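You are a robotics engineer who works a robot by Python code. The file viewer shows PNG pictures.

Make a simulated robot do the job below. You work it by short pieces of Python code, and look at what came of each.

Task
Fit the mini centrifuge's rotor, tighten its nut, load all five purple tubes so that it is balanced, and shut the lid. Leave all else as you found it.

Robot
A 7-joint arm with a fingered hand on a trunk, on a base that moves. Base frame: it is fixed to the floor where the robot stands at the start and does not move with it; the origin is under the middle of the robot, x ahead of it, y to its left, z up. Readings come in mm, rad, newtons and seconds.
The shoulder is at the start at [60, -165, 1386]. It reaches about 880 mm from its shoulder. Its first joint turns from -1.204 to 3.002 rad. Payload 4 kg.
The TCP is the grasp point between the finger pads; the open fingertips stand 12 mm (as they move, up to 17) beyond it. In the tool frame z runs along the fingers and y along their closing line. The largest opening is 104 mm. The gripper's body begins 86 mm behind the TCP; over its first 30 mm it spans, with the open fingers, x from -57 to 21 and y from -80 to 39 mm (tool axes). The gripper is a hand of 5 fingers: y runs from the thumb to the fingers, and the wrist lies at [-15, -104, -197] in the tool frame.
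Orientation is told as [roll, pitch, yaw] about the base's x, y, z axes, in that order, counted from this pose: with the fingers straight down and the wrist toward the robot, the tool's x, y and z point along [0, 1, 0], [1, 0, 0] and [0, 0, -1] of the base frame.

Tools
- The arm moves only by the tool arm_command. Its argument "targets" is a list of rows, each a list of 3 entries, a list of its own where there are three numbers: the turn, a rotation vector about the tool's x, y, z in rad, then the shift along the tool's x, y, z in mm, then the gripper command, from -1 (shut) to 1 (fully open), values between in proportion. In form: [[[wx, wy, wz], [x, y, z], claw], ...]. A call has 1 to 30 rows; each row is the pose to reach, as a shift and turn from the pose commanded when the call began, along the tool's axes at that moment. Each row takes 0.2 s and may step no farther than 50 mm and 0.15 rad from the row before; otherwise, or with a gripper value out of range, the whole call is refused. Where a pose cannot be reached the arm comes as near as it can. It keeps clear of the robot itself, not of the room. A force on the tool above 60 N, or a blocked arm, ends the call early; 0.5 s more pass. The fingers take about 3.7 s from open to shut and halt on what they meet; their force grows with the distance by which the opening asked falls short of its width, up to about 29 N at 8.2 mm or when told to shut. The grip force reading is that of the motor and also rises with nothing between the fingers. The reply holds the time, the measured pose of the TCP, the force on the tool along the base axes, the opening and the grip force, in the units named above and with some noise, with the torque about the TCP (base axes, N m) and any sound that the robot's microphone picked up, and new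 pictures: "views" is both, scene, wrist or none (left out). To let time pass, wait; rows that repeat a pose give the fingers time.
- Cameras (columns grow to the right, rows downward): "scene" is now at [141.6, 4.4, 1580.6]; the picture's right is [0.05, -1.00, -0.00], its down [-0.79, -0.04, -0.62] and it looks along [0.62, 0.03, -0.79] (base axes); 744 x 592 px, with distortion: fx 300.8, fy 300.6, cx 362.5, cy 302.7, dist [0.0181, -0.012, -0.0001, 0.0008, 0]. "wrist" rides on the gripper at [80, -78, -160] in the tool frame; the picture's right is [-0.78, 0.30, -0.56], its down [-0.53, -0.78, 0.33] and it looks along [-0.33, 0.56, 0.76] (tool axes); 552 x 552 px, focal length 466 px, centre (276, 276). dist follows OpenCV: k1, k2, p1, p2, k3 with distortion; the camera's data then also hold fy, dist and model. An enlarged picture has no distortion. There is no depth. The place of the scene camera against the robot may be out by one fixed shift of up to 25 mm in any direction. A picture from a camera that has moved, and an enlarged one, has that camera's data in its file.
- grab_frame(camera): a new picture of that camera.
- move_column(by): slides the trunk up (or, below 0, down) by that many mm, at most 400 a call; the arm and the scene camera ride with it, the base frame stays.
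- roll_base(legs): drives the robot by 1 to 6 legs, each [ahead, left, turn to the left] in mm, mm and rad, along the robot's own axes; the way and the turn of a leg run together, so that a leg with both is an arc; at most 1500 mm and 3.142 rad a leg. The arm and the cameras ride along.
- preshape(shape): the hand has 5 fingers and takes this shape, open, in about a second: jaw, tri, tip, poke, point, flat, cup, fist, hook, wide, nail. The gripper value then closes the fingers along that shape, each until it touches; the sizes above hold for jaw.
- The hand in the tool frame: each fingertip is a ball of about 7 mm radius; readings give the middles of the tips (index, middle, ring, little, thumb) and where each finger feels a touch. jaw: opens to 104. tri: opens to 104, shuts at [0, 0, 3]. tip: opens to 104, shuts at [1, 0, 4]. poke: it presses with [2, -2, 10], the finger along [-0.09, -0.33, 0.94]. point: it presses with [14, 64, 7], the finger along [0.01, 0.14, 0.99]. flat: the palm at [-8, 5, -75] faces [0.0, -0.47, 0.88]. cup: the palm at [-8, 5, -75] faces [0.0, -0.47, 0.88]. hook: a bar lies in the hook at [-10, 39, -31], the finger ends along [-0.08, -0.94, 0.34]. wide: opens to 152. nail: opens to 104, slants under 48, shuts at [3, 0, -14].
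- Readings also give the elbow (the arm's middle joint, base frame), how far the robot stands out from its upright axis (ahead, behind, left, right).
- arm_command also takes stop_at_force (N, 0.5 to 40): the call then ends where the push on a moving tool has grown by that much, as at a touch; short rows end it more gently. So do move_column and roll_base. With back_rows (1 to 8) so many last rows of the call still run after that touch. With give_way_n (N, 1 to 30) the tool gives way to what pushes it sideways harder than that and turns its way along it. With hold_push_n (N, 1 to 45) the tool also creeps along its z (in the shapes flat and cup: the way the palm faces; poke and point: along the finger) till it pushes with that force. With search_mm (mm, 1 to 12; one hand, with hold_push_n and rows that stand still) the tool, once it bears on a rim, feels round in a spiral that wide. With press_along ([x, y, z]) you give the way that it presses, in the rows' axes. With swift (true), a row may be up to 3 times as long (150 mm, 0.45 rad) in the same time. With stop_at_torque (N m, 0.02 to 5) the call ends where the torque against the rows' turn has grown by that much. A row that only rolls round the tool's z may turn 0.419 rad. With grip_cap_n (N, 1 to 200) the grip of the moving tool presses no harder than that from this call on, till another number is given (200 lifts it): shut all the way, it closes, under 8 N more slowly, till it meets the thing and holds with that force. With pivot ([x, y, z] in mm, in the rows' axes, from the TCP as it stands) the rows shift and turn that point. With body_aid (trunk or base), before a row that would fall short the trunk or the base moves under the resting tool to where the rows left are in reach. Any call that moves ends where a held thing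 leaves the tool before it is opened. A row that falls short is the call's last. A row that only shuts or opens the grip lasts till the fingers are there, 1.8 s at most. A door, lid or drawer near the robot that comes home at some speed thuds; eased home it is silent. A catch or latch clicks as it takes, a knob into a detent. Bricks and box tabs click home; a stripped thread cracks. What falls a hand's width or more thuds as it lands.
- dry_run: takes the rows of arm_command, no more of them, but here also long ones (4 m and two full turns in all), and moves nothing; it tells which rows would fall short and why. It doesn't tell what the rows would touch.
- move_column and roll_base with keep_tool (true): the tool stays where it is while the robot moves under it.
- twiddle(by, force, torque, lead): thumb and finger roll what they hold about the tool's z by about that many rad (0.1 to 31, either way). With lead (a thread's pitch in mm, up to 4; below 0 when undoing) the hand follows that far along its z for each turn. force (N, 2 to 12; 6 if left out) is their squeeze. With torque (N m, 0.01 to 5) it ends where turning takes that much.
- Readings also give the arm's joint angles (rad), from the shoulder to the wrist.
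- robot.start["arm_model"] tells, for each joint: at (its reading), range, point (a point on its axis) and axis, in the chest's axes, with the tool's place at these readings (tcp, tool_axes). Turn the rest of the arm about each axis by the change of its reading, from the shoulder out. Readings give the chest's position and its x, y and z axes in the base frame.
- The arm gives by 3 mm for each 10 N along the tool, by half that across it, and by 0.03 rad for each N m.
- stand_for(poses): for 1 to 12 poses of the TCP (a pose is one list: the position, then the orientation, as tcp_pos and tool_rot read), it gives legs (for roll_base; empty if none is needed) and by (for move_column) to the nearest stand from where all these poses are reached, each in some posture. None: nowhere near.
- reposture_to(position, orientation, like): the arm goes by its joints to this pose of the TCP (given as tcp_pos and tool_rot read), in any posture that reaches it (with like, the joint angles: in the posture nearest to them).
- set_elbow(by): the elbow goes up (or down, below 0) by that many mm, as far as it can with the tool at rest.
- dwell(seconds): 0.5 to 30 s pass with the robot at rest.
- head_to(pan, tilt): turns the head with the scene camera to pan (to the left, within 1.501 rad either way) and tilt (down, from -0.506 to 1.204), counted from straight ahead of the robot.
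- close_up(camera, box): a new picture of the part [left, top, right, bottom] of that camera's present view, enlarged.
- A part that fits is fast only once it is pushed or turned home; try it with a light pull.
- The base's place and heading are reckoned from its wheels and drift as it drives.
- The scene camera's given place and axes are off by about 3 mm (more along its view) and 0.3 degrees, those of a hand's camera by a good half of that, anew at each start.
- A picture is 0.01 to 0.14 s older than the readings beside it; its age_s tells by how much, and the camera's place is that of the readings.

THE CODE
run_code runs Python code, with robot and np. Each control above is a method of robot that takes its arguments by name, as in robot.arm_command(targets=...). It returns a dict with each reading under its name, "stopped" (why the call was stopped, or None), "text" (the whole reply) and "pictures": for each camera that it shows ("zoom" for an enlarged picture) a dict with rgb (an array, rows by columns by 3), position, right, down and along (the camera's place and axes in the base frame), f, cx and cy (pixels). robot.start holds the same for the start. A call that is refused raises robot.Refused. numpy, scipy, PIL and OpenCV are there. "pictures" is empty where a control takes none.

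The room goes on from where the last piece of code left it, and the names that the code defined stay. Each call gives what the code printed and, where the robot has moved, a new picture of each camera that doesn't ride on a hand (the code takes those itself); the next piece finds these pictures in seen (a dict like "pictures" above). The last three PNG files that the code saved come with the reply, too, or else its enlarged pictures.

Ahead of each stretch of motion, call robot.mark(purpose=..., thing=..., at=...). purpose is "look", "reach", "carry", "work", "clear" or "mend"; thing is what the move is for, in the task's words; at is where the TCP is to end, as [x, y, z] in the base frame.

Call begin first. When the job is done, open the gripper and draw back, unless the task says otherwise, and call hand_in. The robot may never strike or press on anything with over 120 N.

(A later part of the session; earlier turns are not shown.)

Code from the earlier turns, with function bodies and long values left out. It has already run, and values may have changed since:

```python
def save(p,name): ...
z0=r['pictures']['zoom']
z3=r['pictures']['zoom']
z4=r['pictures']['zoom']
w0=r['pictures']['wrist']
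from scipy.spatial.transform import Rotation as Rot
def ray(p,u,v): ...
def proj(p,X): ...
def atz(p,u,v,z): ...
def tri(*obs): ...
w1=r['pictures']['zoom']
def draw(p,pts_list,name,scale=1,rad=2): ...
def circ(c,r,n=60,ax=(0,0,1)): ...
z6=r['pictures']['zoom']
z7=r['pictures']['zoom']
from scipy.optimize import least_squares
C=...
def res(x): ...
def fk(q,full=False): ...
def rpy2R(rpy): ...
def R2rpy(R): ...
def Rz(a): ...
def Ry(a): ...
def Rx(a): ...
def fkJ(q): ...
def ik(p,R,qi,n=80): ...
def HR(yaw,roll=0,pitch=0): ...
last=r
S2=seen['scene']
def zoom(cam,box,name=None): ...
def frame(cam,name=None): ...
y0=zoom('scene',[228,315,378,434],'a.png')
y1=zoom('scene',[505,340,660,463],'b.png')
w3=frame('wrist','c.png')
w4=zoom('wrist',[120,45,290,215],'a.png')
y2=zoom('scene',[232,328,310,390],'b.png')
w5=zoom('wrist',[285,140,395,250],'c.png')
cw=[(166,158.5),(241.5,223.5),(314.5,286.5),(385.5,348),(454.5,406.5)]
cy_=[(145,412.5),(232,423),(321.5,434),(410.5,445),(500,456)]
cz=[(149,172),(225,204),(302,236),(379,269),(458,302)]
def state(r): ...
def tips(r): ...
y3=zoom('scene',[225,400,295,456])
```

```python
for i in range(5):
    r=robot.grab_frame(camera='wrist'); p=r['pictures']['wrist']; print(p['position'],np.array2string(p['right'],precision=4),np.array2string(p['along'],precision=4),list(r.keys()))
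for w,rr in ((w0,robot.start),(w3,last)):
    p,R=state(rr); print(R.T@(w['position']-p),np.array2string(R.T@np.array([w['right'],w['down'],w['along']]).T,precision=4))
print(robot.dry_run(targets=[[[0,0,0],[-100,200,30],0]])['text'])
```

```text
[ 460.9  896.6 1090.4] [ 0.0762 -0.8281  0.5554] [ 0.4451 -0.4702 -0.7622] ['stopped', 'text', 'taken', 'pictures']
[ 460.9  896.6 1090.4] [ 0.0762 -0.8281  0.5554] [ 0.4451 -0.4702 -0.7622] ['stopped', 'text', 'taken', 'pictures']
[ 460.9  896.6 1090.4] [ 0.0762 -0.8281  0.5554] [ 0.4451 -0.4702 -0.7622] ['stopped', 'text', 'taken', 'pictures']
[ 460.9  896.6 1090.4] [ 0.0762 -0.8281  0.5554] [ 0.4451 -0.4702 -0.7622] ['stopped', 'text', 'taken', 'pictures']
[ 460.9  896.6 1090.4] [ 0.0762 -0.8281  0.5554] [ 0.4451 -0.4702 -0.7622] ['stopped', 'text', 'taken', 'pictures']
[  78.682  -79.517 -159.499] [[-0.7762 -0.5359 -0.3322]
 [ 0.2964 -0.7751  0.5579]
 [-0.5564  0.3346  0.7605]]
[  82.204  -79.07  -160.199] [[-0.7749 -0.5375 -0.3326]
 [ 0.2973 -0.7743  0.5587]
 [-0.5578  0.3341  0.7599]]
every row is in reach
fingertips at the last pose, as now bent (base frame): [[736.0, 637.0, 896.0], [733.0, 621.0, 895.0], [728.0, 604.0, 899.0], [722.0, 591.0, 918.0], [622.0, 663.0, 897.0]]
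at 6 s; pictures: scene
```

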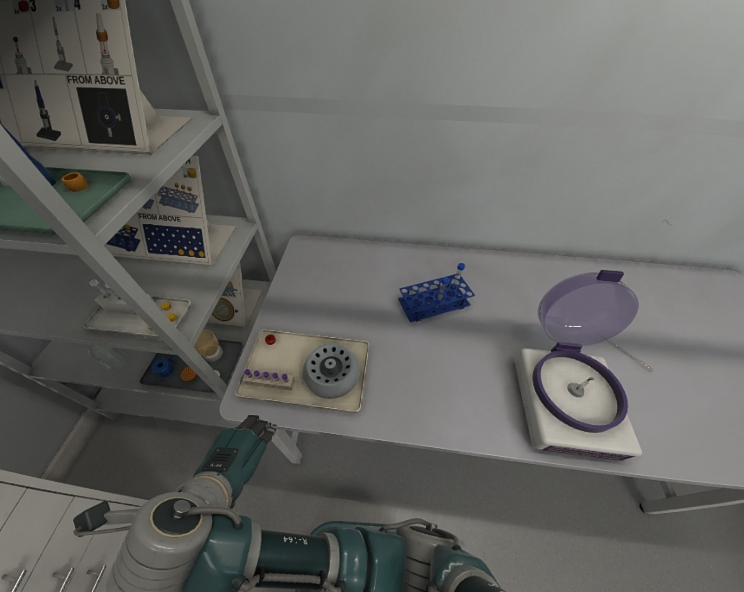

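```python
from scipy.spatial.transform import Slerp
from scipy.interpolate import PchipInterpolator
CAMp=np.array([80,-79.,-160]); CAMR=np.array([[-0.7755,-0.5367,-0.3324],[0.2968,-0.7747,0.5583],[-0.5571,0.3343,0.7602]])
def camR(w): return np.array([w['right'],w['down'],w['along']]).T
def orth(R):
    U,_,V=np.linalg.svd(R); return U@V
def tool_of(w):
    R=orth(camR(w)@CAMR.T); return np.array(w['position'])-R@CAMp,R
class St: pass
st=St(); st.p,st.R=tool_of(w3); st.g=1.0; st.pairs=[]
def g_of(wmm,full=104.): return float(np.clip(2*wmm/full-1,-1,1))
def rows_for(poses):
    out=[]
    for p,R,g in poses:
        out.append([[float(v) for v in Rot.from_matrix(st.R.T@R).as_rotvec()],[float(v) for v in st.R.T@(np.array(p)-st.p)],float(g)])
    return out
def path(wps,v=42,w=0.12,blend=25,start=None,nmin=1):
    # wps: list of (p,R,g); smooth, eased path
    p0,R_0,g0=start or (st.p,st.R,st.g)
    P=[np.array(p0,float)];Rs=[R_0];G=[g0]
    for p,R,g in wps:
        P.append(np.array(p,float));Rs.append(Rs[-1] if R is None else R);G.append(G[-1] if g is None else g)
    L=[0]
    for i in range(1,len(P)):
        L.append(L[-1]+max(np.linalg.norm(P[i]-P[i-1])/v,Rot.from_matrix(Rs[i-1].T@Rs[i]).magnitude()/w,1e-3))
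    L=np.array(L);P=np.array(P);sl=Slerp(L,Rot.from_matrix(np.array(Rs)))
    T=L[-1]; ta=min(2.0,np.sqrt(T*2.0)); n=max(nmin,int(np.ceil(T+ta if T>2 else 2*np.sqrt(T*2.0))))
    tt=np.linspace(0,n,200*n+1); vel=np.minimum(1,np.minimum(tt,n-tt)/2.0); s=np.cumsum(vel); s=s/s[-1]*T
    out=[]
    for k in range(1,n+1):
        sk=min(s[200*k],T); h=min(blend/v,sk,T-sk)
        ss=np.clip(np.linspace(sk-h,sk+h,9),0,T)
        out.append((np.array([np.interp(ss,L,P[:,j]).mean() for j in range(3)]),sl(ss).mean().as_matrix(),float(np.interp(sk,L,G))))
    return out
def brief(r):
    skip=('elbow','trunk travel','robot x','stands out','chest','head pan','shape')
    print(' | '.join(l for l in r['text'].split('\n') if not l.startswith(skip)))
def run(poses,views='wrist',quiet=False,**kw):
    global last
    while poses:
        chunk,poses=poses[:30],poses[30:]
        a=dict(kw)
        if views and not poses: a['views']=views
        r=robot.arm_command(targets=rows_for(chunk),**a); last=r
        st.p,st.R,st.g=np.array(chunk[-1][0],float),chunk[-1][1],chunk[-1][2]
        if 'wrist' in r['pictures']: st.pairs.append((state(r),{k:v for k,v in r['pictures']['wrist'].items() if k!='rgb'}))
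        if r['stopped']:
            st.p,st.R=state(r); print('STOPPED',r['stopped']); break
    if not quiet: brief(r)
    return r
def dry(poses):
    idx=np.unique(np.linspace(0,len(poses)-1,min(30,len(poses))).round().astype(int))
    print(robot.dry_run(targets=rows_for([poses[i] for i in idx]))['text'])
print(st.p,R2rpy(st.R))
robot.mark(purpose='reach',thing='rotor',at=[724,637,803])
r=robot.preshape(shape='tri'); brief(r)
r=run(path([([716,636,875],HR(-10),g_of(60))]))
w6=frame('wrist','a.png'); print(tool_of(w6)[0],R2rpy(tool_of(w6)[1]))
```

```text
[514.796 798.446 930.082] [ 0.001  0.003 -0.275]
time: 6.6 | tcp_pos: [513.8, 797.5, 930.3] | tool_rot: [0.0, 0.003, -0.276] | wrist_force: [0.0, -0.2, 0.5] | moment: [0.0, -0.01, 0.0] | gripper_width: 101.9 | gripper_force: 0.1 | fingertips: [[8.0, 57.9, 2.9], [-9.9, 58.7, 4.1], [-25.7, -8.8, -49.7], [-36.2, -8.5, -55.8], [-0.3, -58.5, 2.5]] | joint angles: [0.169, -0.162, -1.436, 1.97, -0.546, -2.0, 1.173]
time: 9.7 | tcp_pos: [714.9, 635.9, 875.4] | tool_rot: [-0.003, 0.001, -0.173] | wrist_force: [-0.6, 0.2, -0.3] | moment: [0.01, -0.01, 0.02] | gripper_width: 61.3 | gripper_force: 0.1 | fingertips: [[8.9, 36.3, 4.2], [-8.8, 36.6, 3.7], [-24.6, -6.7, -54.5], [-35.9, -8.1, -62.3], [0.1, -38.3, 2.4]] | joint angles: [0.576, 0.195, -1.152, 1.756, 0.038, -1.497, 1.075] | joints allow a turn about the tool's z of: [1.047, -3.84]
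[713.781 637.044 874.93 ] [-0.004  0.001 -0.174]
at 10 s; pictures: scene, a.png
```

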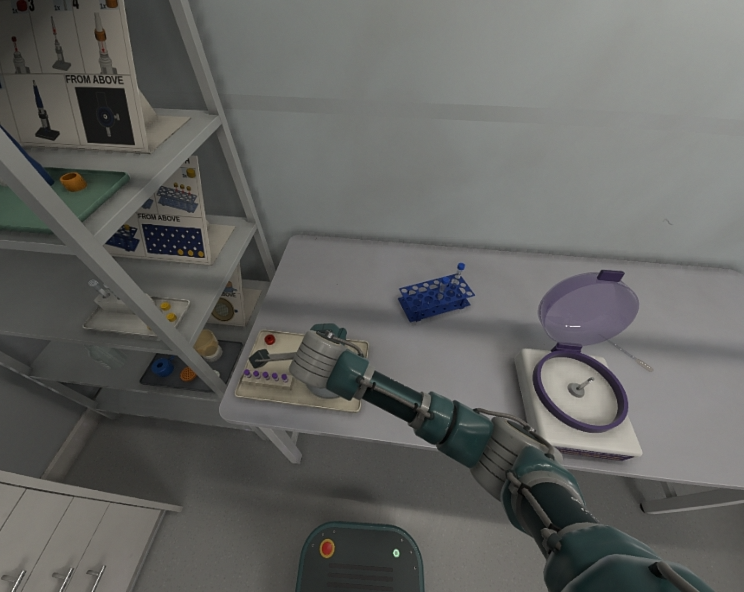

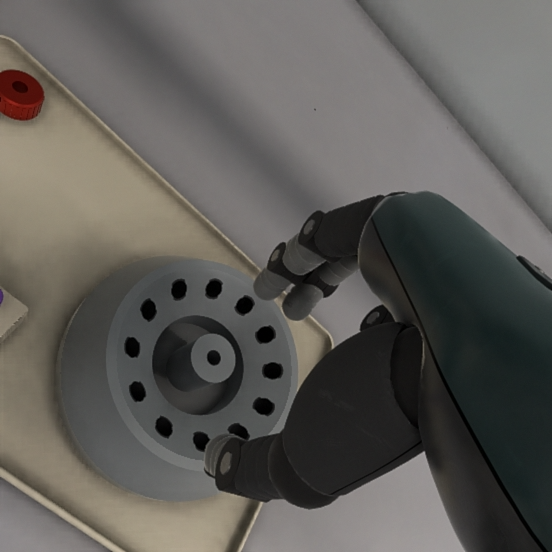

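```python
w7=zoom('wrist',[100,260,310,470],'a.png')
w8=zoom('wrist',[0,50,92,142],'b.png')
y4=zoom('scene',[556,365,606,405],'c.png')
print(y4['position'],y0['position'],np.array2string(y4['along'],precision=4),np.array2string(y0['along'],precision=4))
```

```text
[ 369.1  630.  1490.2] [ 367.5  631.9 1491.2] [ 0.6001 -0.1354 -0.7884] [ 0.6009 -0.1364 -0.7876]
at 10 s; pictures: a.png, b.png, c.png
```

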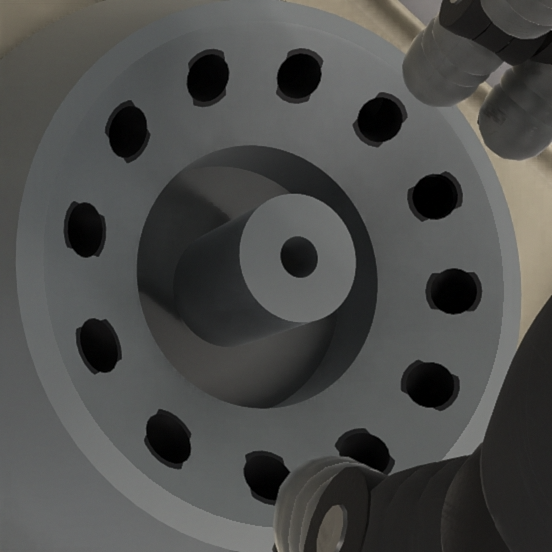

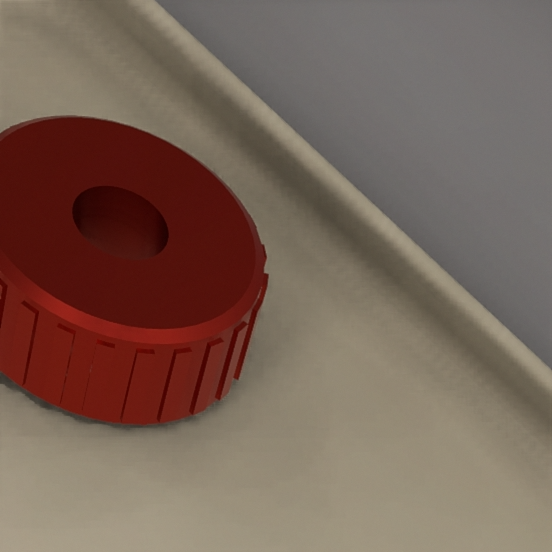

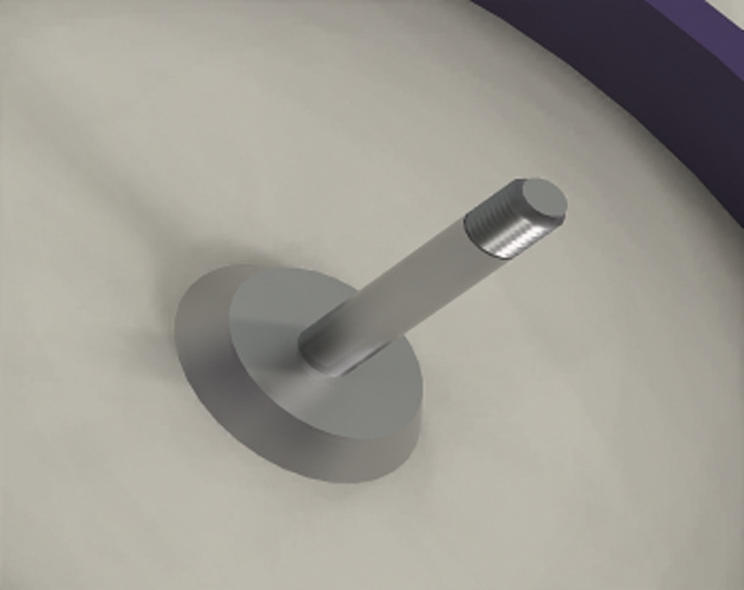

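```python
print(atz(y1,417,184,880),atz(y4,545,198,880))
h7=[(85,229),(127,131),(208,77),(299.5,75),(381,119),(435,196),(454,291),(430,384),None,None,(168,439),(98,345)]
h5=[(161,319),(173,228),(227,179),(306,182),(387,233)]
hy=[(424,277),(422,236),(443,199),(480,175),(524,170),(564,185),(589,216),(593,256),(574,296),(536,322),(490,328),(449,311)]
X=[]
for a,b in zip(h7,h5):
    t=tri((w7,*a),(w5,*b)); print(t); X.append(t[0])
N=tri((w8,120.5,223),(w4,337.5,58)); print('nut',N)
def shifted(p,d):
    q=dict(p); q['position']=np.array(p['position'])+d; return q
def res(x):
    c=x[:2];zh,rh,a0,zt=x[2:6];d=x[6:9];n=x[9:12]
    out=[]
    H=[np.r_[c+rh*np.array([np.cos(a0-k*np.pi/6),np.sin(a0-k*np.pi/6)]),zh] for k in range(12)]
    def e(p,X,uv): 
        o,dd=ray(p,*uv); v=X-o; out.extend(v-dd*(v@dd))
    for k in range(12):
        if h7[k]: e(w7,H[k],h7[k])
        if k<5: e(w5,H[k],h5[k])
        e(shifted(y0,d),H[k],hy[k])
    e(w7,np.r_[c,zt],(299,257)); e(shifted(y0,d),np.r_[c,zt],(506.5,240))
    e(w8,n,(120.5,223));e(w4,n,(337.5,58));e(shifted(y2,d),n,(358,96.5))
    for k in range(5):
        T=np.r_[x[13+2*k:15+2*k],x[12]]; e(w4,T,cw[k]); e(shifted(y2,d),T,cy_[k])
    out.extend(d*0.02)
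    return out
s=least_squares(res,[724,637,800,42,1.76,806,0,0,0,847,786,780,812]+[730,790]*5)
print(s.x,np.std(s.fun))
cR=s.x[:2].copy(); zHub=s.x[5]
for k,pts in {'hubR':[(239,254),(356,262),(295,193),(302,322)],'bore':[(280,256),(318,258),(298,236),(300,278)],'rim':[(16,255),(521,290),(60,100),(80,450)],'rimin':[(44,255),(503,290)]}.items():
    print(k,[np.hypot(*(atz(w7,u,v,zHub)[:2]-cR)).round(2) for u,v in pts])
for dz in (14,16,18):
    print(dz,[np.hypot(*(atz(w7,u,v,zHub-dz)[:2]-cR)).round(2) for u,v in [(137,270),(378,280),(252,145),(263,408)]])
```

```text
[523.742  92.343 880.   ] [524.172  91.814 880.   ]
(array([727.487, 672.07 , 791.453]), [0.6, 0.6])
(array([750.513, 670.065, 791.265]), [0.5, 0.5])
(array([769.905, 656.425, 790.815]), [0.5, 0.5])
(array([779.558, 635.467, 791.201]), [0.6, 0.6])
(array([777.618, 612.213, 791.111]), [0.7, 0.7])
nut (array([865.698, 782.232, 767.865]), [0.7, 0.7])
[735.003 627.699 791.374  45.085   1.743 798.319   5.761  -6.886   9.101
 865.974 782.321 767.812 800.432 758.46  833.737 750.343 811.39  742.1
 788.766 733.808 766.163 725.668 743.542] 0.22499967888689415
hubR [np.float64(13.91), np.float64(14.27), np.float64(13.77), np.float64(14.27)]
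bore [np.float64(4.42), np.float64(4.77), np.float64(4.2), np.float64(4.93)]
rim [np.float64(59.58), np.float64(59.94), np.float64(60.04), np.float64(59.95)]
rimin [np.float64(54.36), np.float64(54.58)]
14 [np.float64(30.86), np.float64(28.15), np.float64(28.57), np.float64(30.5)]
16 [np.float64(30.11), np.float64(29.33), np.float64(29.1), np.float64(30.26)]
18 [np.float64(29.37), np.float64(30.51), np.float64(29.66), np.float64(30.05)]
at 10 s; pictures: none, as the robot has not moved
```

```python
import time
print(st.pairs[-1][1]['position'],w6['position'],w7['position'],w8['position'])
for i in range(3):
    time.sleep(.3); print(frame('wrist')['position'],frame('scene')['position'])
print(last['text'])
for i in range(2): print(robot.dry_run(targets=[[[0,0,0],[0,0,0],st.g]])['text'])
print(st.p+np.array(last['fingertips'])@st.R.T)
```

```text
[ 650.1  730.1 1034.7] [ 650.1  730.1 1034.7] [ 650.1  730.1 1034.7] [ 650.1  730.1 1034.7]
[ 650.1  730.1 1034.7] [ 369.1  630.  1490.2]
[ 650.1  730.1 1034.7] [ 369.1  630.  1490.2]
[ 650.1  730.1 1034.7] [ 369.1  630.  1490.2]
time: 9.7
tcp_pos: [714.9, 635.9, 875.4]
tool_rot: [-0.003, 0.001, -0.173]
wrist_force: [-0.6, 0.2, -0.3]
moment: [0.01, -0.01, 0.02]
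gripper_width: 61.3
gripper_force: 0.1
shape: tri
fingertips: [[8.9, 36.3, 4.2], [-8.8, 36.6, 3.7], [-24.6, -6.7, -54.5], [-35.9, -8.1, -62.3], [0.1, -38.3, 2.4]]
joint angles: [0.576, 0.195, -1.152, 1.756, 0.038, -1.497, 1.075]
elbow: [412.4, 396.1, 1019.9]
joints allow a turn about the tool's z of: [1.047, -3.84]
trunk travel left (down, up): [-791.0, 119.0]
robot x, y, heading: [228.1, 666.3, -0.279]
stands out: [544.0, 240.0, 240.0, 279.0]
chest position: [232.8, 663.7, 1295.3]
chest axes: [[0.9627, -0.2705, -0.0021], [0.2705, 0.9627, 0.001], [0.0017, -0.0015, 1.0]]
head pan, tilt: [0.051, 0.906]
every row is in reach
fingertips at the last pose, as now bent (base frame): [[753.0, 638.0, 871.0], [750.0, 620.0, 871.0], [704.0, 612.0, 930.0], [701.0, 602.0, 937.0], [678.0, 642.0, 872.0]]
every row is in reach
fingertips at the last pose, as now bent (base frame): [[753.0, 638.0, 871.0], [750.0, 620.0, 871.0], [704.0, 612.0, 930.0], [701.0, 602.0, 937.0], [678.0, 642.0, 872.0]]
[[753.294 638.461 870.8  ]
 [750.516 620.978 871.3  ]
 [705.13  612.937 929.5  ]
 [701.789 602.052 937.3  ]
 [678.299 642.749 872.6  ]]
at 10 s; pictures: scene
```

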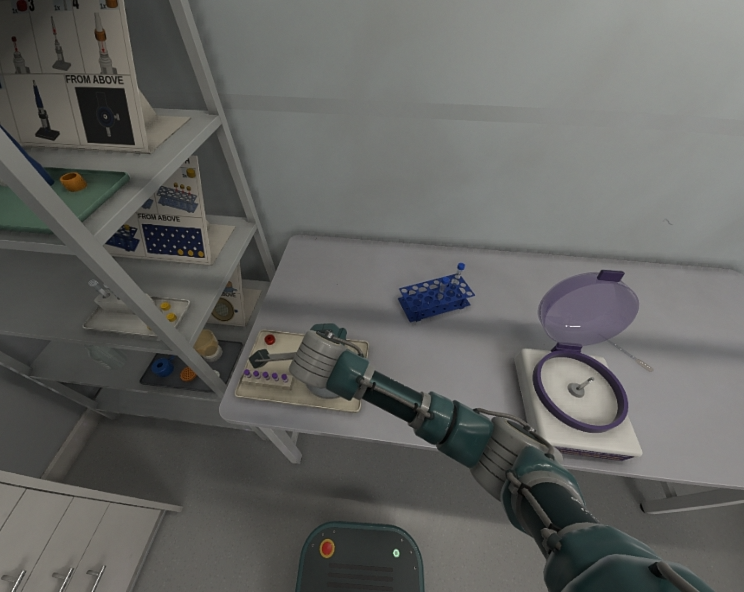

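```python
CAMp=np.array([80,-78.3,-160])
dS=np.array([5.8,-6.9,9.1]); NUT=s.x[9:12].copy(); TUBES=[np.r_[s.x[13+2*k:15+2*k],s.x[12]] for k in range(5)]
def rel(w):
    # picture expressed in the tool frame
    q=dict(w); q['position']=CAMp.copy(); q['right'],q['down'],q['along']=CAMR.T; return q
r=run(path([([734,629,840],HR(-10),g_of(42)),([735.8,627.5,814],HR(-10),g_of(38))],v=22))
w9=zoom('wrist',[110,230,390,510],'a.png'); print(tool_of(w9)[0],R2rpy(tool_of(w9)[1]))
draw(w9,[circ([*cR,zHub],14),circ([*cR,zHub],4.55,20),circ([*cR,zHub],60),tips(r)],'b.png',rad=1)
```

```text
time: 11.4 | tcp_pos: [734.5, 627.0, 814.1] | tool_rot: [-0.003, 0.001, -0.173] | wrist_force: [0.6, 0.1, 0.4] | moment: [0.0, -0.02, 0.01] | gripper_width: 36.2 | gripper_force: 0.1 | fingertips: [[8.4, 25.9, 4.5], [-8.3, 25.8, 3.4], [-24.6, -6.7, -54.5], [-35.9, -8.1, -62.3], [0.4, -27.1, 3.0]] | joint angles: [0.557, 0.187, -1.173, 1.559, 0.012, -1.299, 1.094] | joints allow a turn about the tool's z of: [1.222, -2.793]
[733.746 627.505 813.83 ] [-0.005  0.003 -0.177]
at 11 s; pictures: scene, a.png, b.png
```

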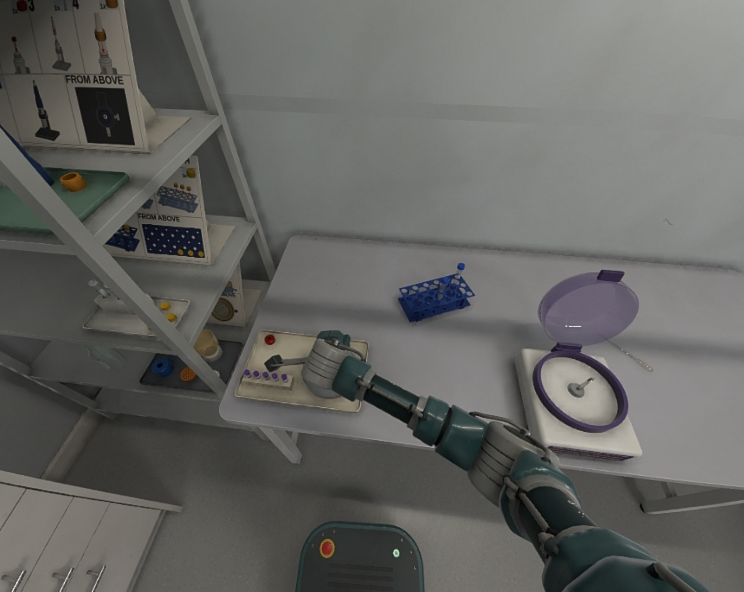

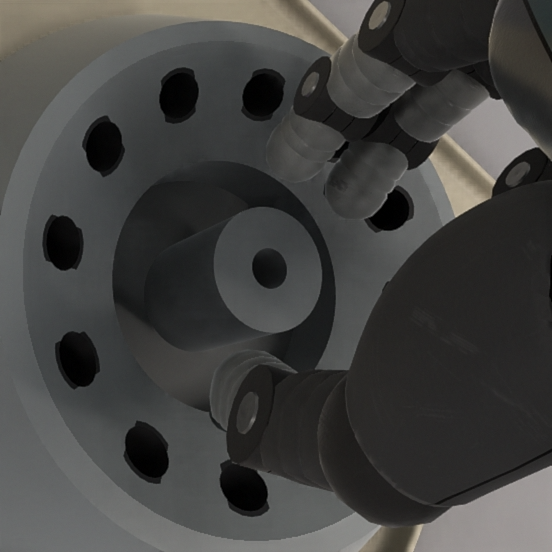

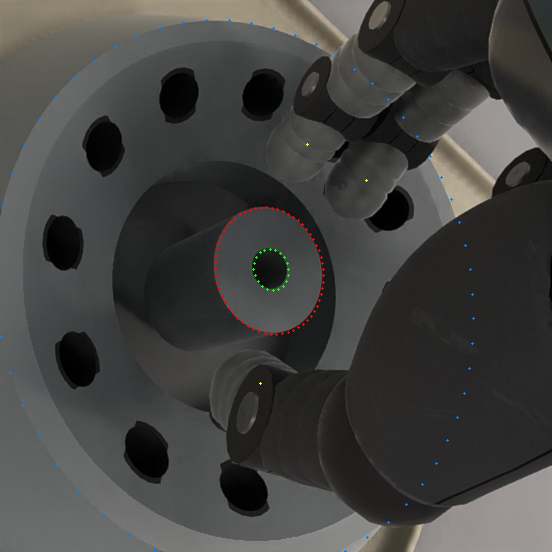

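```python
r=run(path([([736.8,627.8,793.8],None,None)],v=6),stop_at_force=4)
if not r['stopped']:
    r=run([(st.p,st.R,g_of(14))]*2)
wa=zoom('wrist',[110,200,420,510],'a.png'); print(tool_of(wa)[0],R2rpy(tool_of(wa)[1]))
draw(wa,[circ([*cR,zHub],14),circ([*cR,zHub],4.55,20),circ([*cR,zHub],60),tips(r)],'b.png',rad=1)
```

```text
time: 13.1 | tcp_pos: [735.5, 626.7, 795.6] | tool_rot: [-0.003, 0.001, -0.173] | wrist_force: [-0.1, -0.5, 1.5] | moment: [0.01, 0.01, -0.03] | gripper_width: 37.3 | gripper_force: 0.1 | fingertips: [[8.4, 25.9, 4.5], [-8.3, 25.8, 3.4], [-24.6, -6.7, -54.5], [-35.9, -8.1, -62.3], [0.4, -27.1, 3.0]] | touch: [-, -, -, -, [3.1, -30.5, 12.0]] | joint angles: [0.543, 0.173, -1.178, 1.496, -0.009, -1.244, 1.103] | joints allow a turn about the tool's z of: [1.047, -2.618]
time: 15.1 | tcp_pos: [736.7, 626.6, 794.0] | tool_rot: [-0.005, -0.001, -0.173] | wrist_force: [1.3, 0.0, 0.3] | mean force: [-0.54, -0.28, 0.08] | moment: [-0.05, -0.04, 0.03] | gripper_width: 21.2 | gripper_force: 16.9 | fingertips: [[8.6, 17.0, 4.0], [-9.8, 18.6, 3.5], [-25.4, -4.8, -64.7], [-36.7, -4.9, -69.5], [-0.2, -16.9, 2.8]] | touch: [[7.2, 12.7, 4.1], [-5.4, 14.1, 3.7], -, -, [0.9, -11.6, 1.8]] | joint angles: [0.541, 0.175, -1.18, 1.496, -0.01, -1.243, 1.105] | joints allow a turn about the tool's z of: [1.047, -2.618]
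[736.618 627.088 793.969] [-0.004  0.002 -0.176]
at 15 s; pictures: scene, a.png, b.png
```

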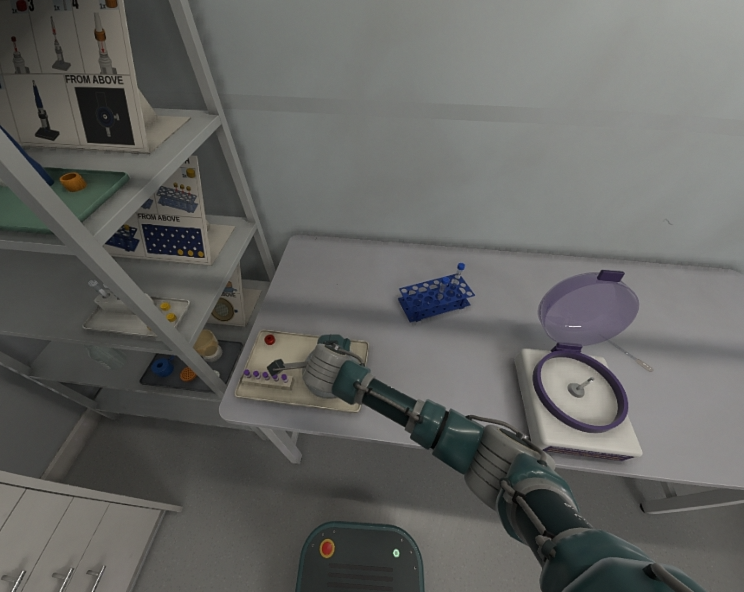

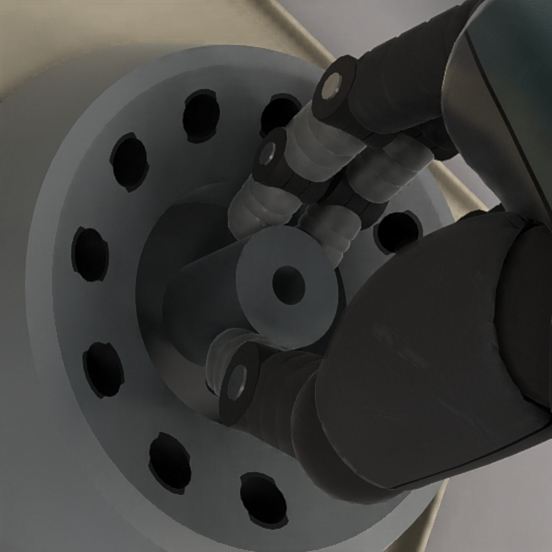

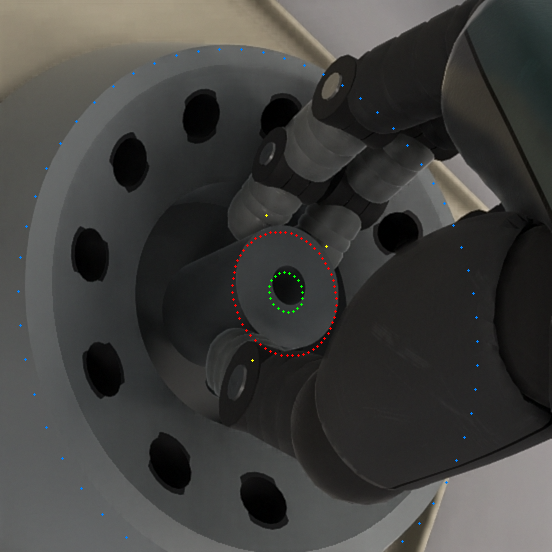

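```python
robot.mark(purpose='carry',thing='rotor',at=[530,84,868])
r=run(path([([736.8,627.8,822],None,None)],v=12))
wb=zoom('wrist',[110,200,420,510],'a.png'); print(tool_of(wb)[0],R2rpy(tool_of(wb)[1]))
wbf=frame('wrist','b.png')
def camat(p,R):
    q=dict(wbf); q['position']=np.array(p)+R@CAMp; q['right'],q['down'],q['along']=(R@CAMR).T; return q
SH=atz(shifted(y4,dS),545,198,880); print(SH)
for p,yw in [([640,330,960],-45),([620,300,960],-60),([600,250,960],-60),([570,200,960],-60),([560,170,960],-70),([520,170,960],-50),([500,160,950],-45),([480,130,950],-45)]:
    print(p,yw,proj(camat(p,HR(yw)),[SH,SH-[0,0,57]]).round().tolist())
```

```text
time: 16.8 | tcp_pos: [736.8, 629.1, 822.7] | tool_rot: [-0.005, 0.001, -0.173] | wrist_force: [0.5, 0.0, -5.2] | moment: [0.03, 0.02, 0.01] | gripper_width: 18.8 | gripper_force: 18.9 | fingertips: [[8.6, 17.0, 4.0], [-9.3, 16.7, 4.2], [-25.4, -4.8, -64.7], [-36.7, -4.9, -69.5], [1.2, -16.0, 1.9]] | touch: [[6.4, 13.6, 3.3], [-7.2, 14.0, 4.0], -, -, [1.1, -10.8, 2.0]] | joint angles: [0.569, 0.183, -1.171, 1.571, 0.023, -1.321, 1.091] | joints allow a turn about the tool's z of: [1.222, -2.793]
[736.079 629.21  823.259] [-0.004  0.002 -0.176]
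[532.285  76.888 880.   ]
[640, 330, 960] -45 [[488.0, 417.0], [433.0, 423.0]]
[620, 300, 960] -60 [[441.0, 331.0], [391.0, 346.0]]
[600, 250, 960] -60 [[401.0, 340.0], [352.0, 355.0]]
[570, 200, 960] -60 [[347.0, 339.0], [299.0, 355.0]]
[560, 170, 960] -70 [[305.0, 325.0], [260.0, 344.0]]
[520, 170, 960] -50 [[297.0, 318.0], [253.0, 338.0]]
[500, 160, 950] -45 [[290.0, 299.0], [246.0, 322.0]]
[480, 130, 950] -45 [[243.0, 279.0], [203.0, 305.0]]
at 17 s; pictures: scene, a.png, b.png
```

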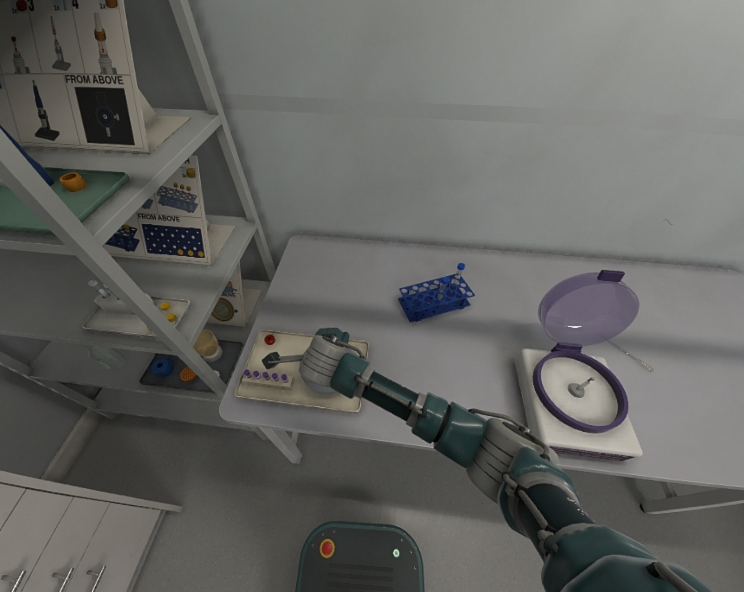

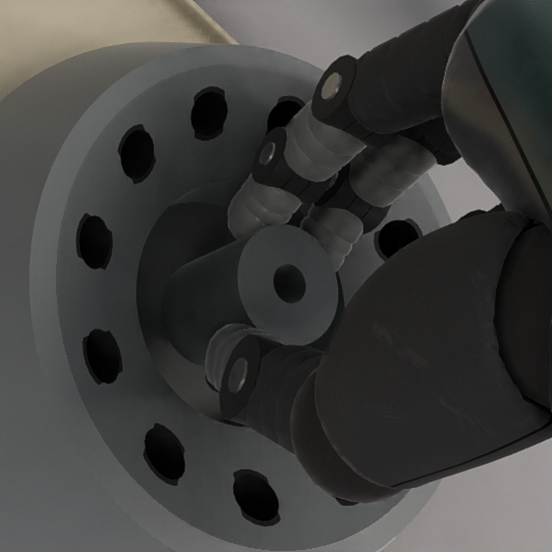

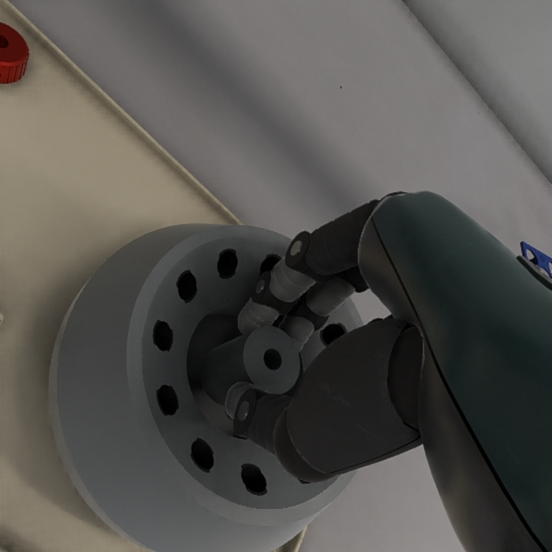

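```python
def rayerr(p,X,uv):
    o,dd=ray(p,*uv); v=X-o; return v-dd*(v@dd)
def fit_rotor(w,holes,hub,extra=None,x0=None):
    # pose of rotor in tool frame (origin at hub top, z down)
    wr=rel(w)
    def res(x):
        R=Rot.from_rotvec([x[3],x[4],0]).as_matrix()@Rz(x[5]); out=[]
        for k,uv in holes.items():
            a=k*np.pi/6; out.extend(rayerr(wr,x[:3]+R@[45.05*np.cos(a),45.05*np.sin(a),6.95],uv))
        if hub: out.extend(2*rayerr(wr,x[:3],hub))
        return out
    s=least_squares(res,x0 or [0,0,-4,0,0,0]); return s.x,np.std(s.fun)
print(fit_rotor(w9,{-2:(147,452),-1:(78,359),0:(63,242.5),1:(103.5,145.5),2:(179,95),3:(263,95),-3:(244,487)},(269.5,268.5)))
print(fit_rotor(wa,{-3:(263,500),-2:(170,463),-1:(103,370),0:(90,254),1:(129.5,162),2:(200.5,116)},(288.5,285.5)))
print(fit_rotor(wb,{-3:(256,497),-2:(164.5,454.5),-1:(102.5,356.5),0:(94.5,241),1:(137,153.5),2:(209,113)},(289,283.5)))
def moved(p,x,d):
    q=dict(p); R=Rz(x[2]); q['position']=R@(np.array(p['position'])+d)+[x[0],x[1],0]
    for k in('right','down','along'): q[k]=R@p[k]
    return q
H0=[np.r_[cR+45.08*np.array([np.cos(1.743-k*np.pi/6),np.sin(1.743-k*np.pi/6)]),791.37] for k in range(12)]
def res(x):
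    d=x[3:6]; d0=Rz(0.274)@d; out=[]
    for k in range(12):
        out+=list(rayerr(moved(z6,x,d0),H0[k],C['holes'][k]))+list(rayerr(shifted(y0,d),H0[k],hy[k]))
    for k in range(5): out+=list(rayerr(moved(z4,x,d0),TUBES[k],cz[k]))+list(rayerr(shifted(y2,d),TUBES[k],cy_[k]))
    out+=list(rayerr(moved(z0,x,d0),NUT,(284,139)))+list(rayerr(shifted(y2,d),NUT,(358,96.5)))
    T=x[6:9];B=np.r_[x[6:8],x[9]]
    out+=list(3*rayerr(moved(z7,x,d0),T,(365,175)))+list(3*rayerr(shifted(y4,d),T,(545,198)))
    out+=list(3*rayerr(moved(z7,x,d0),B,(381.5,325)))+list(3*rayerr(shifted(y4,d),B,(326,353)))
    for j,(a,b,c) in enumerate([((62,181),(88,241),(216,503)),((85,235),(49,273),(175,525))]):
        L=x[10+3*j:13+3*j]
        out+=list(rayerr(moved(z3,x,d0),L,a))+list(rayerr(moved(w1,x,0),L,b))+list(rayerr(shifted(y1,d),L,c))
    return out
s2=least_squares(res,[0,0,0,5,-7,9,530,78,880,823,424,195,800,424,195,770]); print(s2.x,np.std(s2.fun))
for p,yw in [([520,245,945],-75),([500,230,940],-70),([540,260,940],-80),([540,240,940],-90)]:
    print(p,yw,proj(camat(p,HR(yw)),[SH,SH-[0,0,57]]).round().tolist())
```

```text
(array([ 0.366,  1.783, 16.708,  0.002,  0.007, -0.347]), np.float64(0.05333909176552636))
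(array([-0.118,  0.423, -3.601,  0.005,  0.011, -0.328]), np.float64(0.052913977306817406))
(array([-0.286,  1.047, -3.33 ,  0.02 ,  0.03 , -0.279]), np.float64(0.06399391809231199))
[  0.194   3.854   0.003   4.591  -7.212  10.781 531.061  76.394 881.569
 823.506 437.779 198.99  805.179 437.243 199.537 766.078] 0.42485132431190054
[520, 245, 945] -75 [[321.0, 203.0], [278.0, 234.0]]
[500, 230, 940] -70 [[312.0, 202.0], [269.0, 235.0]]
[540, 260, 940] -80 [[338.0, 194.0], [293.0, 226.0]]
[540, 240, 940] -90 [[300.0, 183.0], [258.0, 217.0]]
at 17 s; pictures: none, as the robot has not moved
```

```python
P=path([([725,605,900],HR(-14),None),([610,440,945],HR(-45),None),([520,240,945],HR(-78),None)],v=32,w=.09,blend=50)
dry(P)
r=run(P)
wc=frame('wrist','a.png'); print(tool_of(wc)[0],R2rpy(tool_of(wc)[1]))
u,v=proj(wc,[531,76.4,865])[0]
wd=zoom('wrist',[u-50,v-50,u+50,v+50],'b.png')
we=zoom('wrist',[110,200,420,510],'c.png')
```

```text
every row is in reach
fingertips at the last pose, as now bent (base frame): [[532.0, 225.0, 942.0], [513.0, 221.0, 942.0], [494.0, 239.0, 1010.0], [482.0, 237.0, 1015.0], [517.0, 255.0, 943.0]]
time: 20.8 | tcp_pos: [520.1, 242.6, 944.3] | tool_rot: [0.004, 0.003, -1.355] | wrist_force: [0.8, -0.7, -5.0] | moment: [0.04, -0.02, 0.01] | gripper_width: 19.3 | gripper_force: 18.7 | fingertips: [[8.6, 17.0, 4.0], [-9.3, 16.7, 4.2], [-25.4, -4.8, -64.7], [-36.7, -4.9, -69.5], [-0.7, -15.8, 3.0]] | touch: [[5.6, 14.0, 4.3], [-6.9, 13.9, 3.8], -, -, [0.9, -11.6, 3.5]] | joint angles: [0.03, 0.984, -0.337, 2.26, 0.284, -1.854, 1.681] | joints allow a turn about the tool's z of: [0.175, -6.283]
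[517.87  242.926 945.597] [ 0.004  0.004 -1.359]
at 21 s; pictures: scene, a.png, b.png, c.png
```

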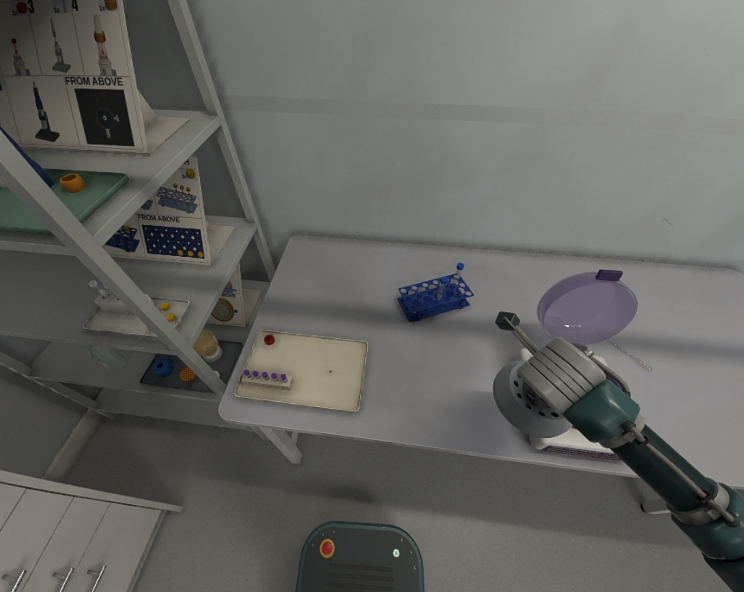

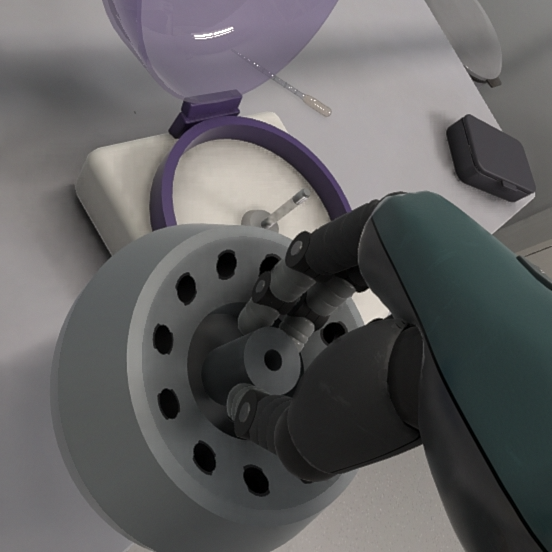

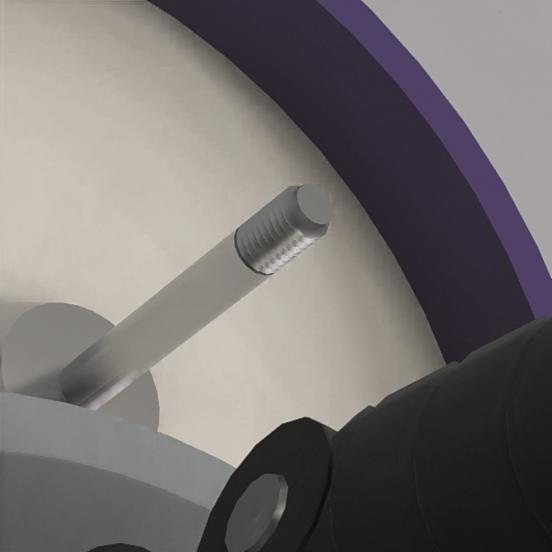

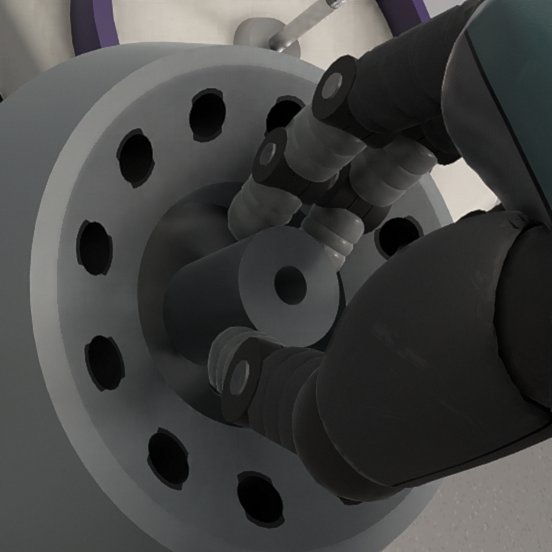

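```python
dS=s2.x[3:6].copy(); x01=s2.x[:3].copy(); d0=Rz(.274)@dS
print(tri((wd,314.5,204),(shifted(y4,dS),545,198)),tri((wd,314.5,204),(shifted(y4,dS),545,198),(moved(z7,x01,d0),365,175)))
print(tri((wd,82,385),(shifted(y4,dS),326,353)),atz(wd,314.5,204,881.5),atz(wd,82,385,823.5))
fr=fit_rotor(we,{-3:(260.5,499.5),-2:(168.5,459),-1:(104.5,362.5),0:(94,247.5),1:(135.5,158),2:(207,114.5)},(290.5,285)); print(fr)
wf=zoom('wrist',[130,60,370,300],'a.png')
y5=zoom('scene',[480,340,590,450],'b.png')
y6=zoom('scene',[232,320,372,420],'c.png')
for (pr,w) in st.pairs: print(pr[1].T@(tool_of(w)[0]-pr[0]),Rot.from_matrix(pr[1].T@tool_of(w)[1]).as_rotvec())
```

```text
(array([533.94 ,  66.577, 870.215]), [0.1, 0.1]) (array([533.315,  75.623, 878.601]), [2.2, 2.1, 1.2])
(array([533.964,  65.862, 809.954]), [0.3, 0.3]) [536.078  79.565 881.5  ] [535.996  78.63  823.5  ]
(array([-0.549,  0.729, -3.711,  0.012,  0.019, -0.299]), np.float64(0.037738091141011065))
[ 0.936 -1.999  0.468] [-0.    -0.001  0.001]
[ 0.368 -0.829  0.27 ] [ 0.002 -0.002  0.004]
[2.256 0.77  1.689] [0.001 0.    0.002]
[ 0.466 -0.165  0.029] [0.003 0.001 0.003]
[-0.018 -0.729 -0.559] [0.001 0.001 0.003]
[-2.103 -0.8   -1.303] [0.001 0.    0.004]
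at 21 s; pictures: a.png, b.png, c.png
```

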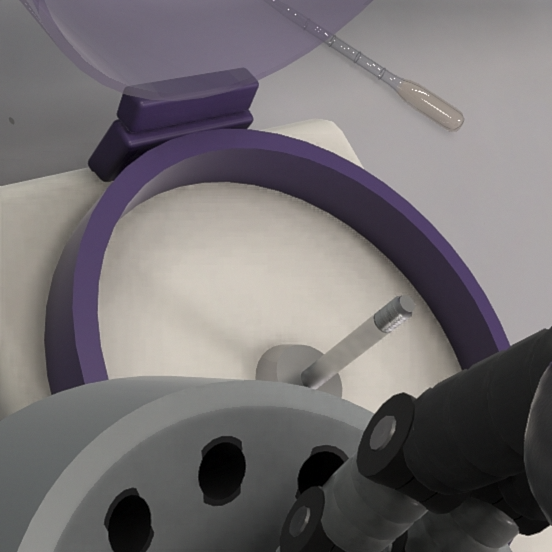

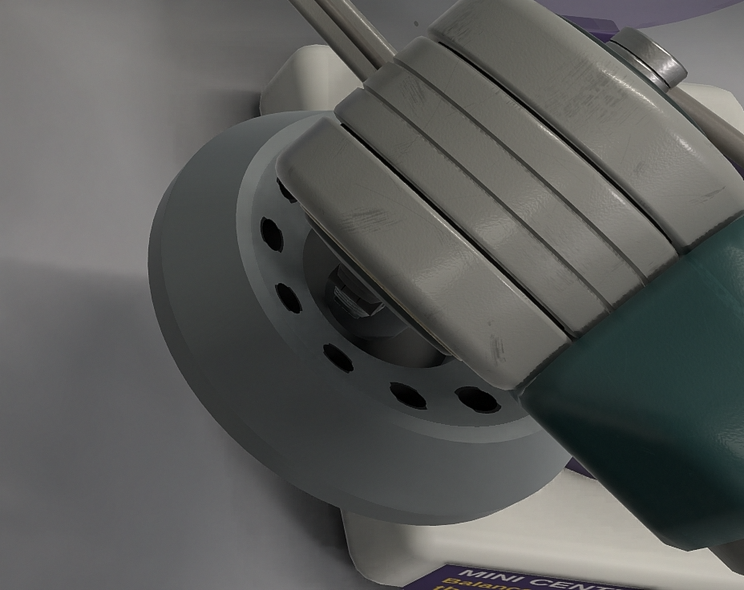

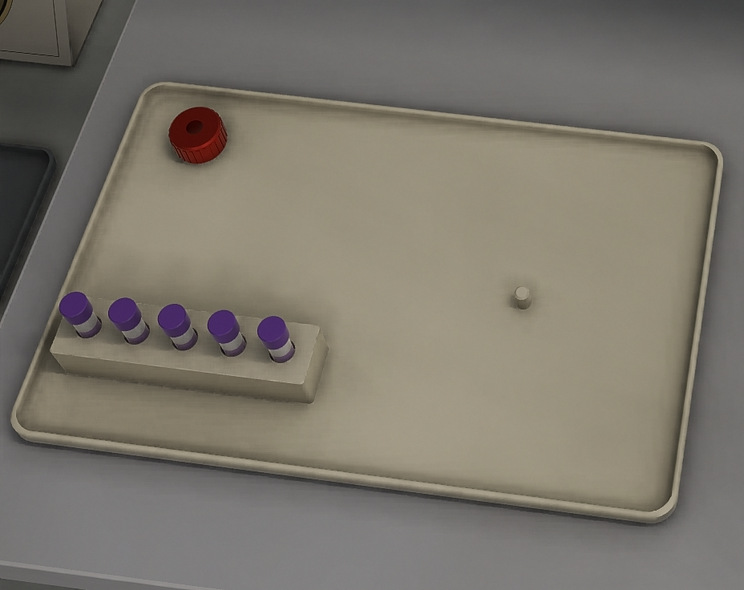

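```python
Rrt=Rot.from_rotvec([.009,.017,0]).as_matrix(); bore=np.array([.25,.33,41.3])
Rg=HR(-62)@Rrt.T
r=run(path([(np.array([534.5,77,895])-Rg@bore,Rg,None)],v=28,w=.08))
wg=frame('wrist','a.png'); print(st.p,R2rpy(st.R),tool_of(wg)[0],R2rpy(tool_of(wg)[1]))
u,v=proj(wg,[625,45,845])[0]; print(u,v)
wh=zoom('wrist',[max(0,u-110),v-110,max(0,u-110)+220,v+110],'b.png')
wi=zoom('wrist',[110,200,420,510])
y7=zoom('scene',[505,320,665,447],'c.png')
```

```text
time: 22.7 | tcp_pos: [534.2, 76.8, 938.9] | tool_rot: [-0.022, -0.01, -1.078] | wrist_force: [0.3, -0.4, -4.2] | moment: [-0.01, 0.0, 0.01] | gripper_width: 19.3 | gripper_force: 18.8 | fingertips: [[8.6, 17.0, 4.0], [-9.3, 16.7, 4.2], [-25.4, -4.8, -64.7], [-36.7, -4.9, -69.5], [-0.7, -15.8, 3.0]] | touch: [[5.9, 14.1, 3.6], [-7.2, 13.3, 2.8], -, -, [0.9, -11.1, 3.4]] | joint angles: [-0.159, 1.283, -0.103, 1.868, 0.567, -1.189, 1.297] | joints allow a turn about the tool's z of: [2.094, -0.873]
[534.57   77.832 936.294] [-0.017 -0.009 -1.082] [534.471  77.134 938.5  ] [-0.021 -0.01  -1.081]
131.81574225534004 237.1341933519842
at 23 s; pictures: scene, a.png, b.png, c.png
```

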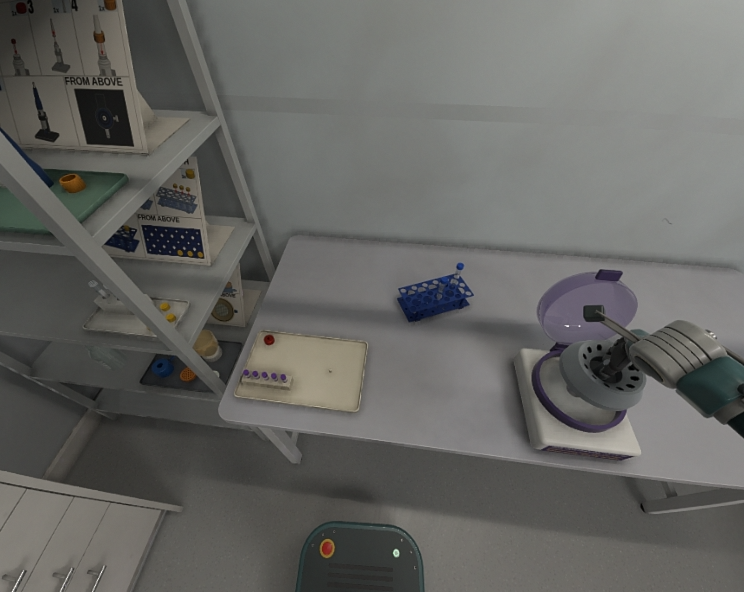

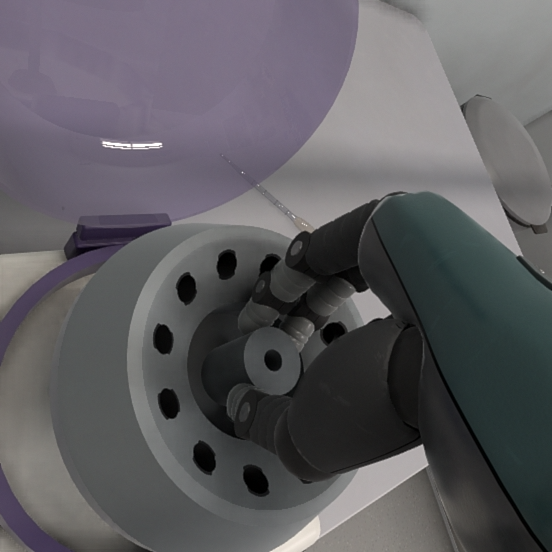

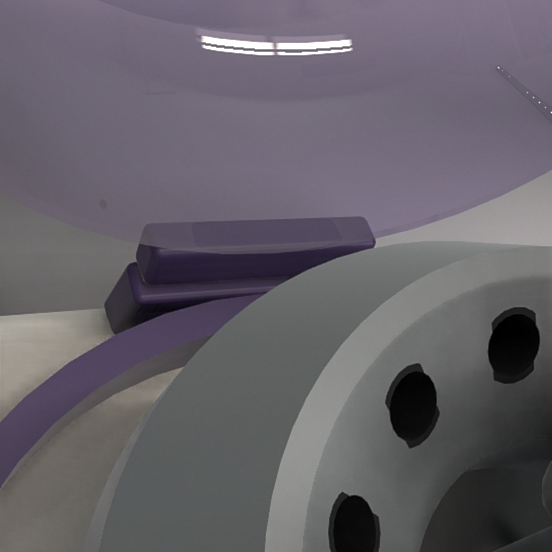

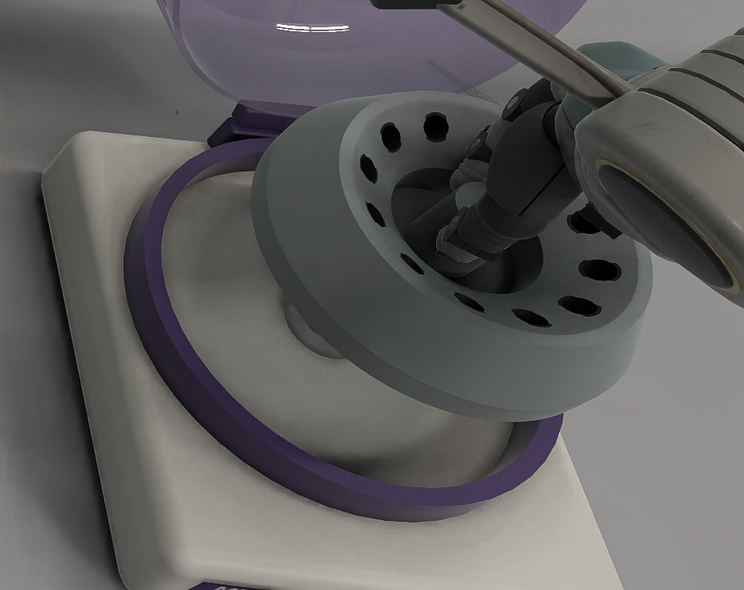

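```python
wj=zoom('wrist',[0,230,322,552],'a.png')
ring_f={'in':[(98,330),(104,270),(135,200),(180,163),(240,149),(320,164),(400,218),(460,290),(493,352)],'out':[(73,330),(80,255),(110,185),(165,143),(240,127),(330,148),(420,212),(480,288),(507,345)]}
def res(x):
    return [np.hypot(*(atz(wf,u,v,845)[:2]-x[:2]))-x[2+i] for i,k in enumerate(('in','out')) for u,v in ring_f[k]]
s3=least_squares(res,[535,78,82,90]); print(s3.x,np.std(s3.fun))
draw(wf,[circ([*s3.x[:2],845],s3.x[2]),circ([*s3.x[:2],845],s3.x[3])],'b.png',rad=1)
draw(wj,[circ([*s3.x[:2],845],s3.x[2]),circ([*s3.x[:2],845],s3.x[3])],'c.png',rad=1)
print('speck',tri((wf,11.5,120.5),(wh,102.5,203.5)))
```

```text
[538.825  86.099  80.47   89.541] 0.8036715006486447
speck (array([688.195,  27.193, 748.625]), [0.3, 0.3])
at 23 s; pictures: a.png, b.png, c.png
```

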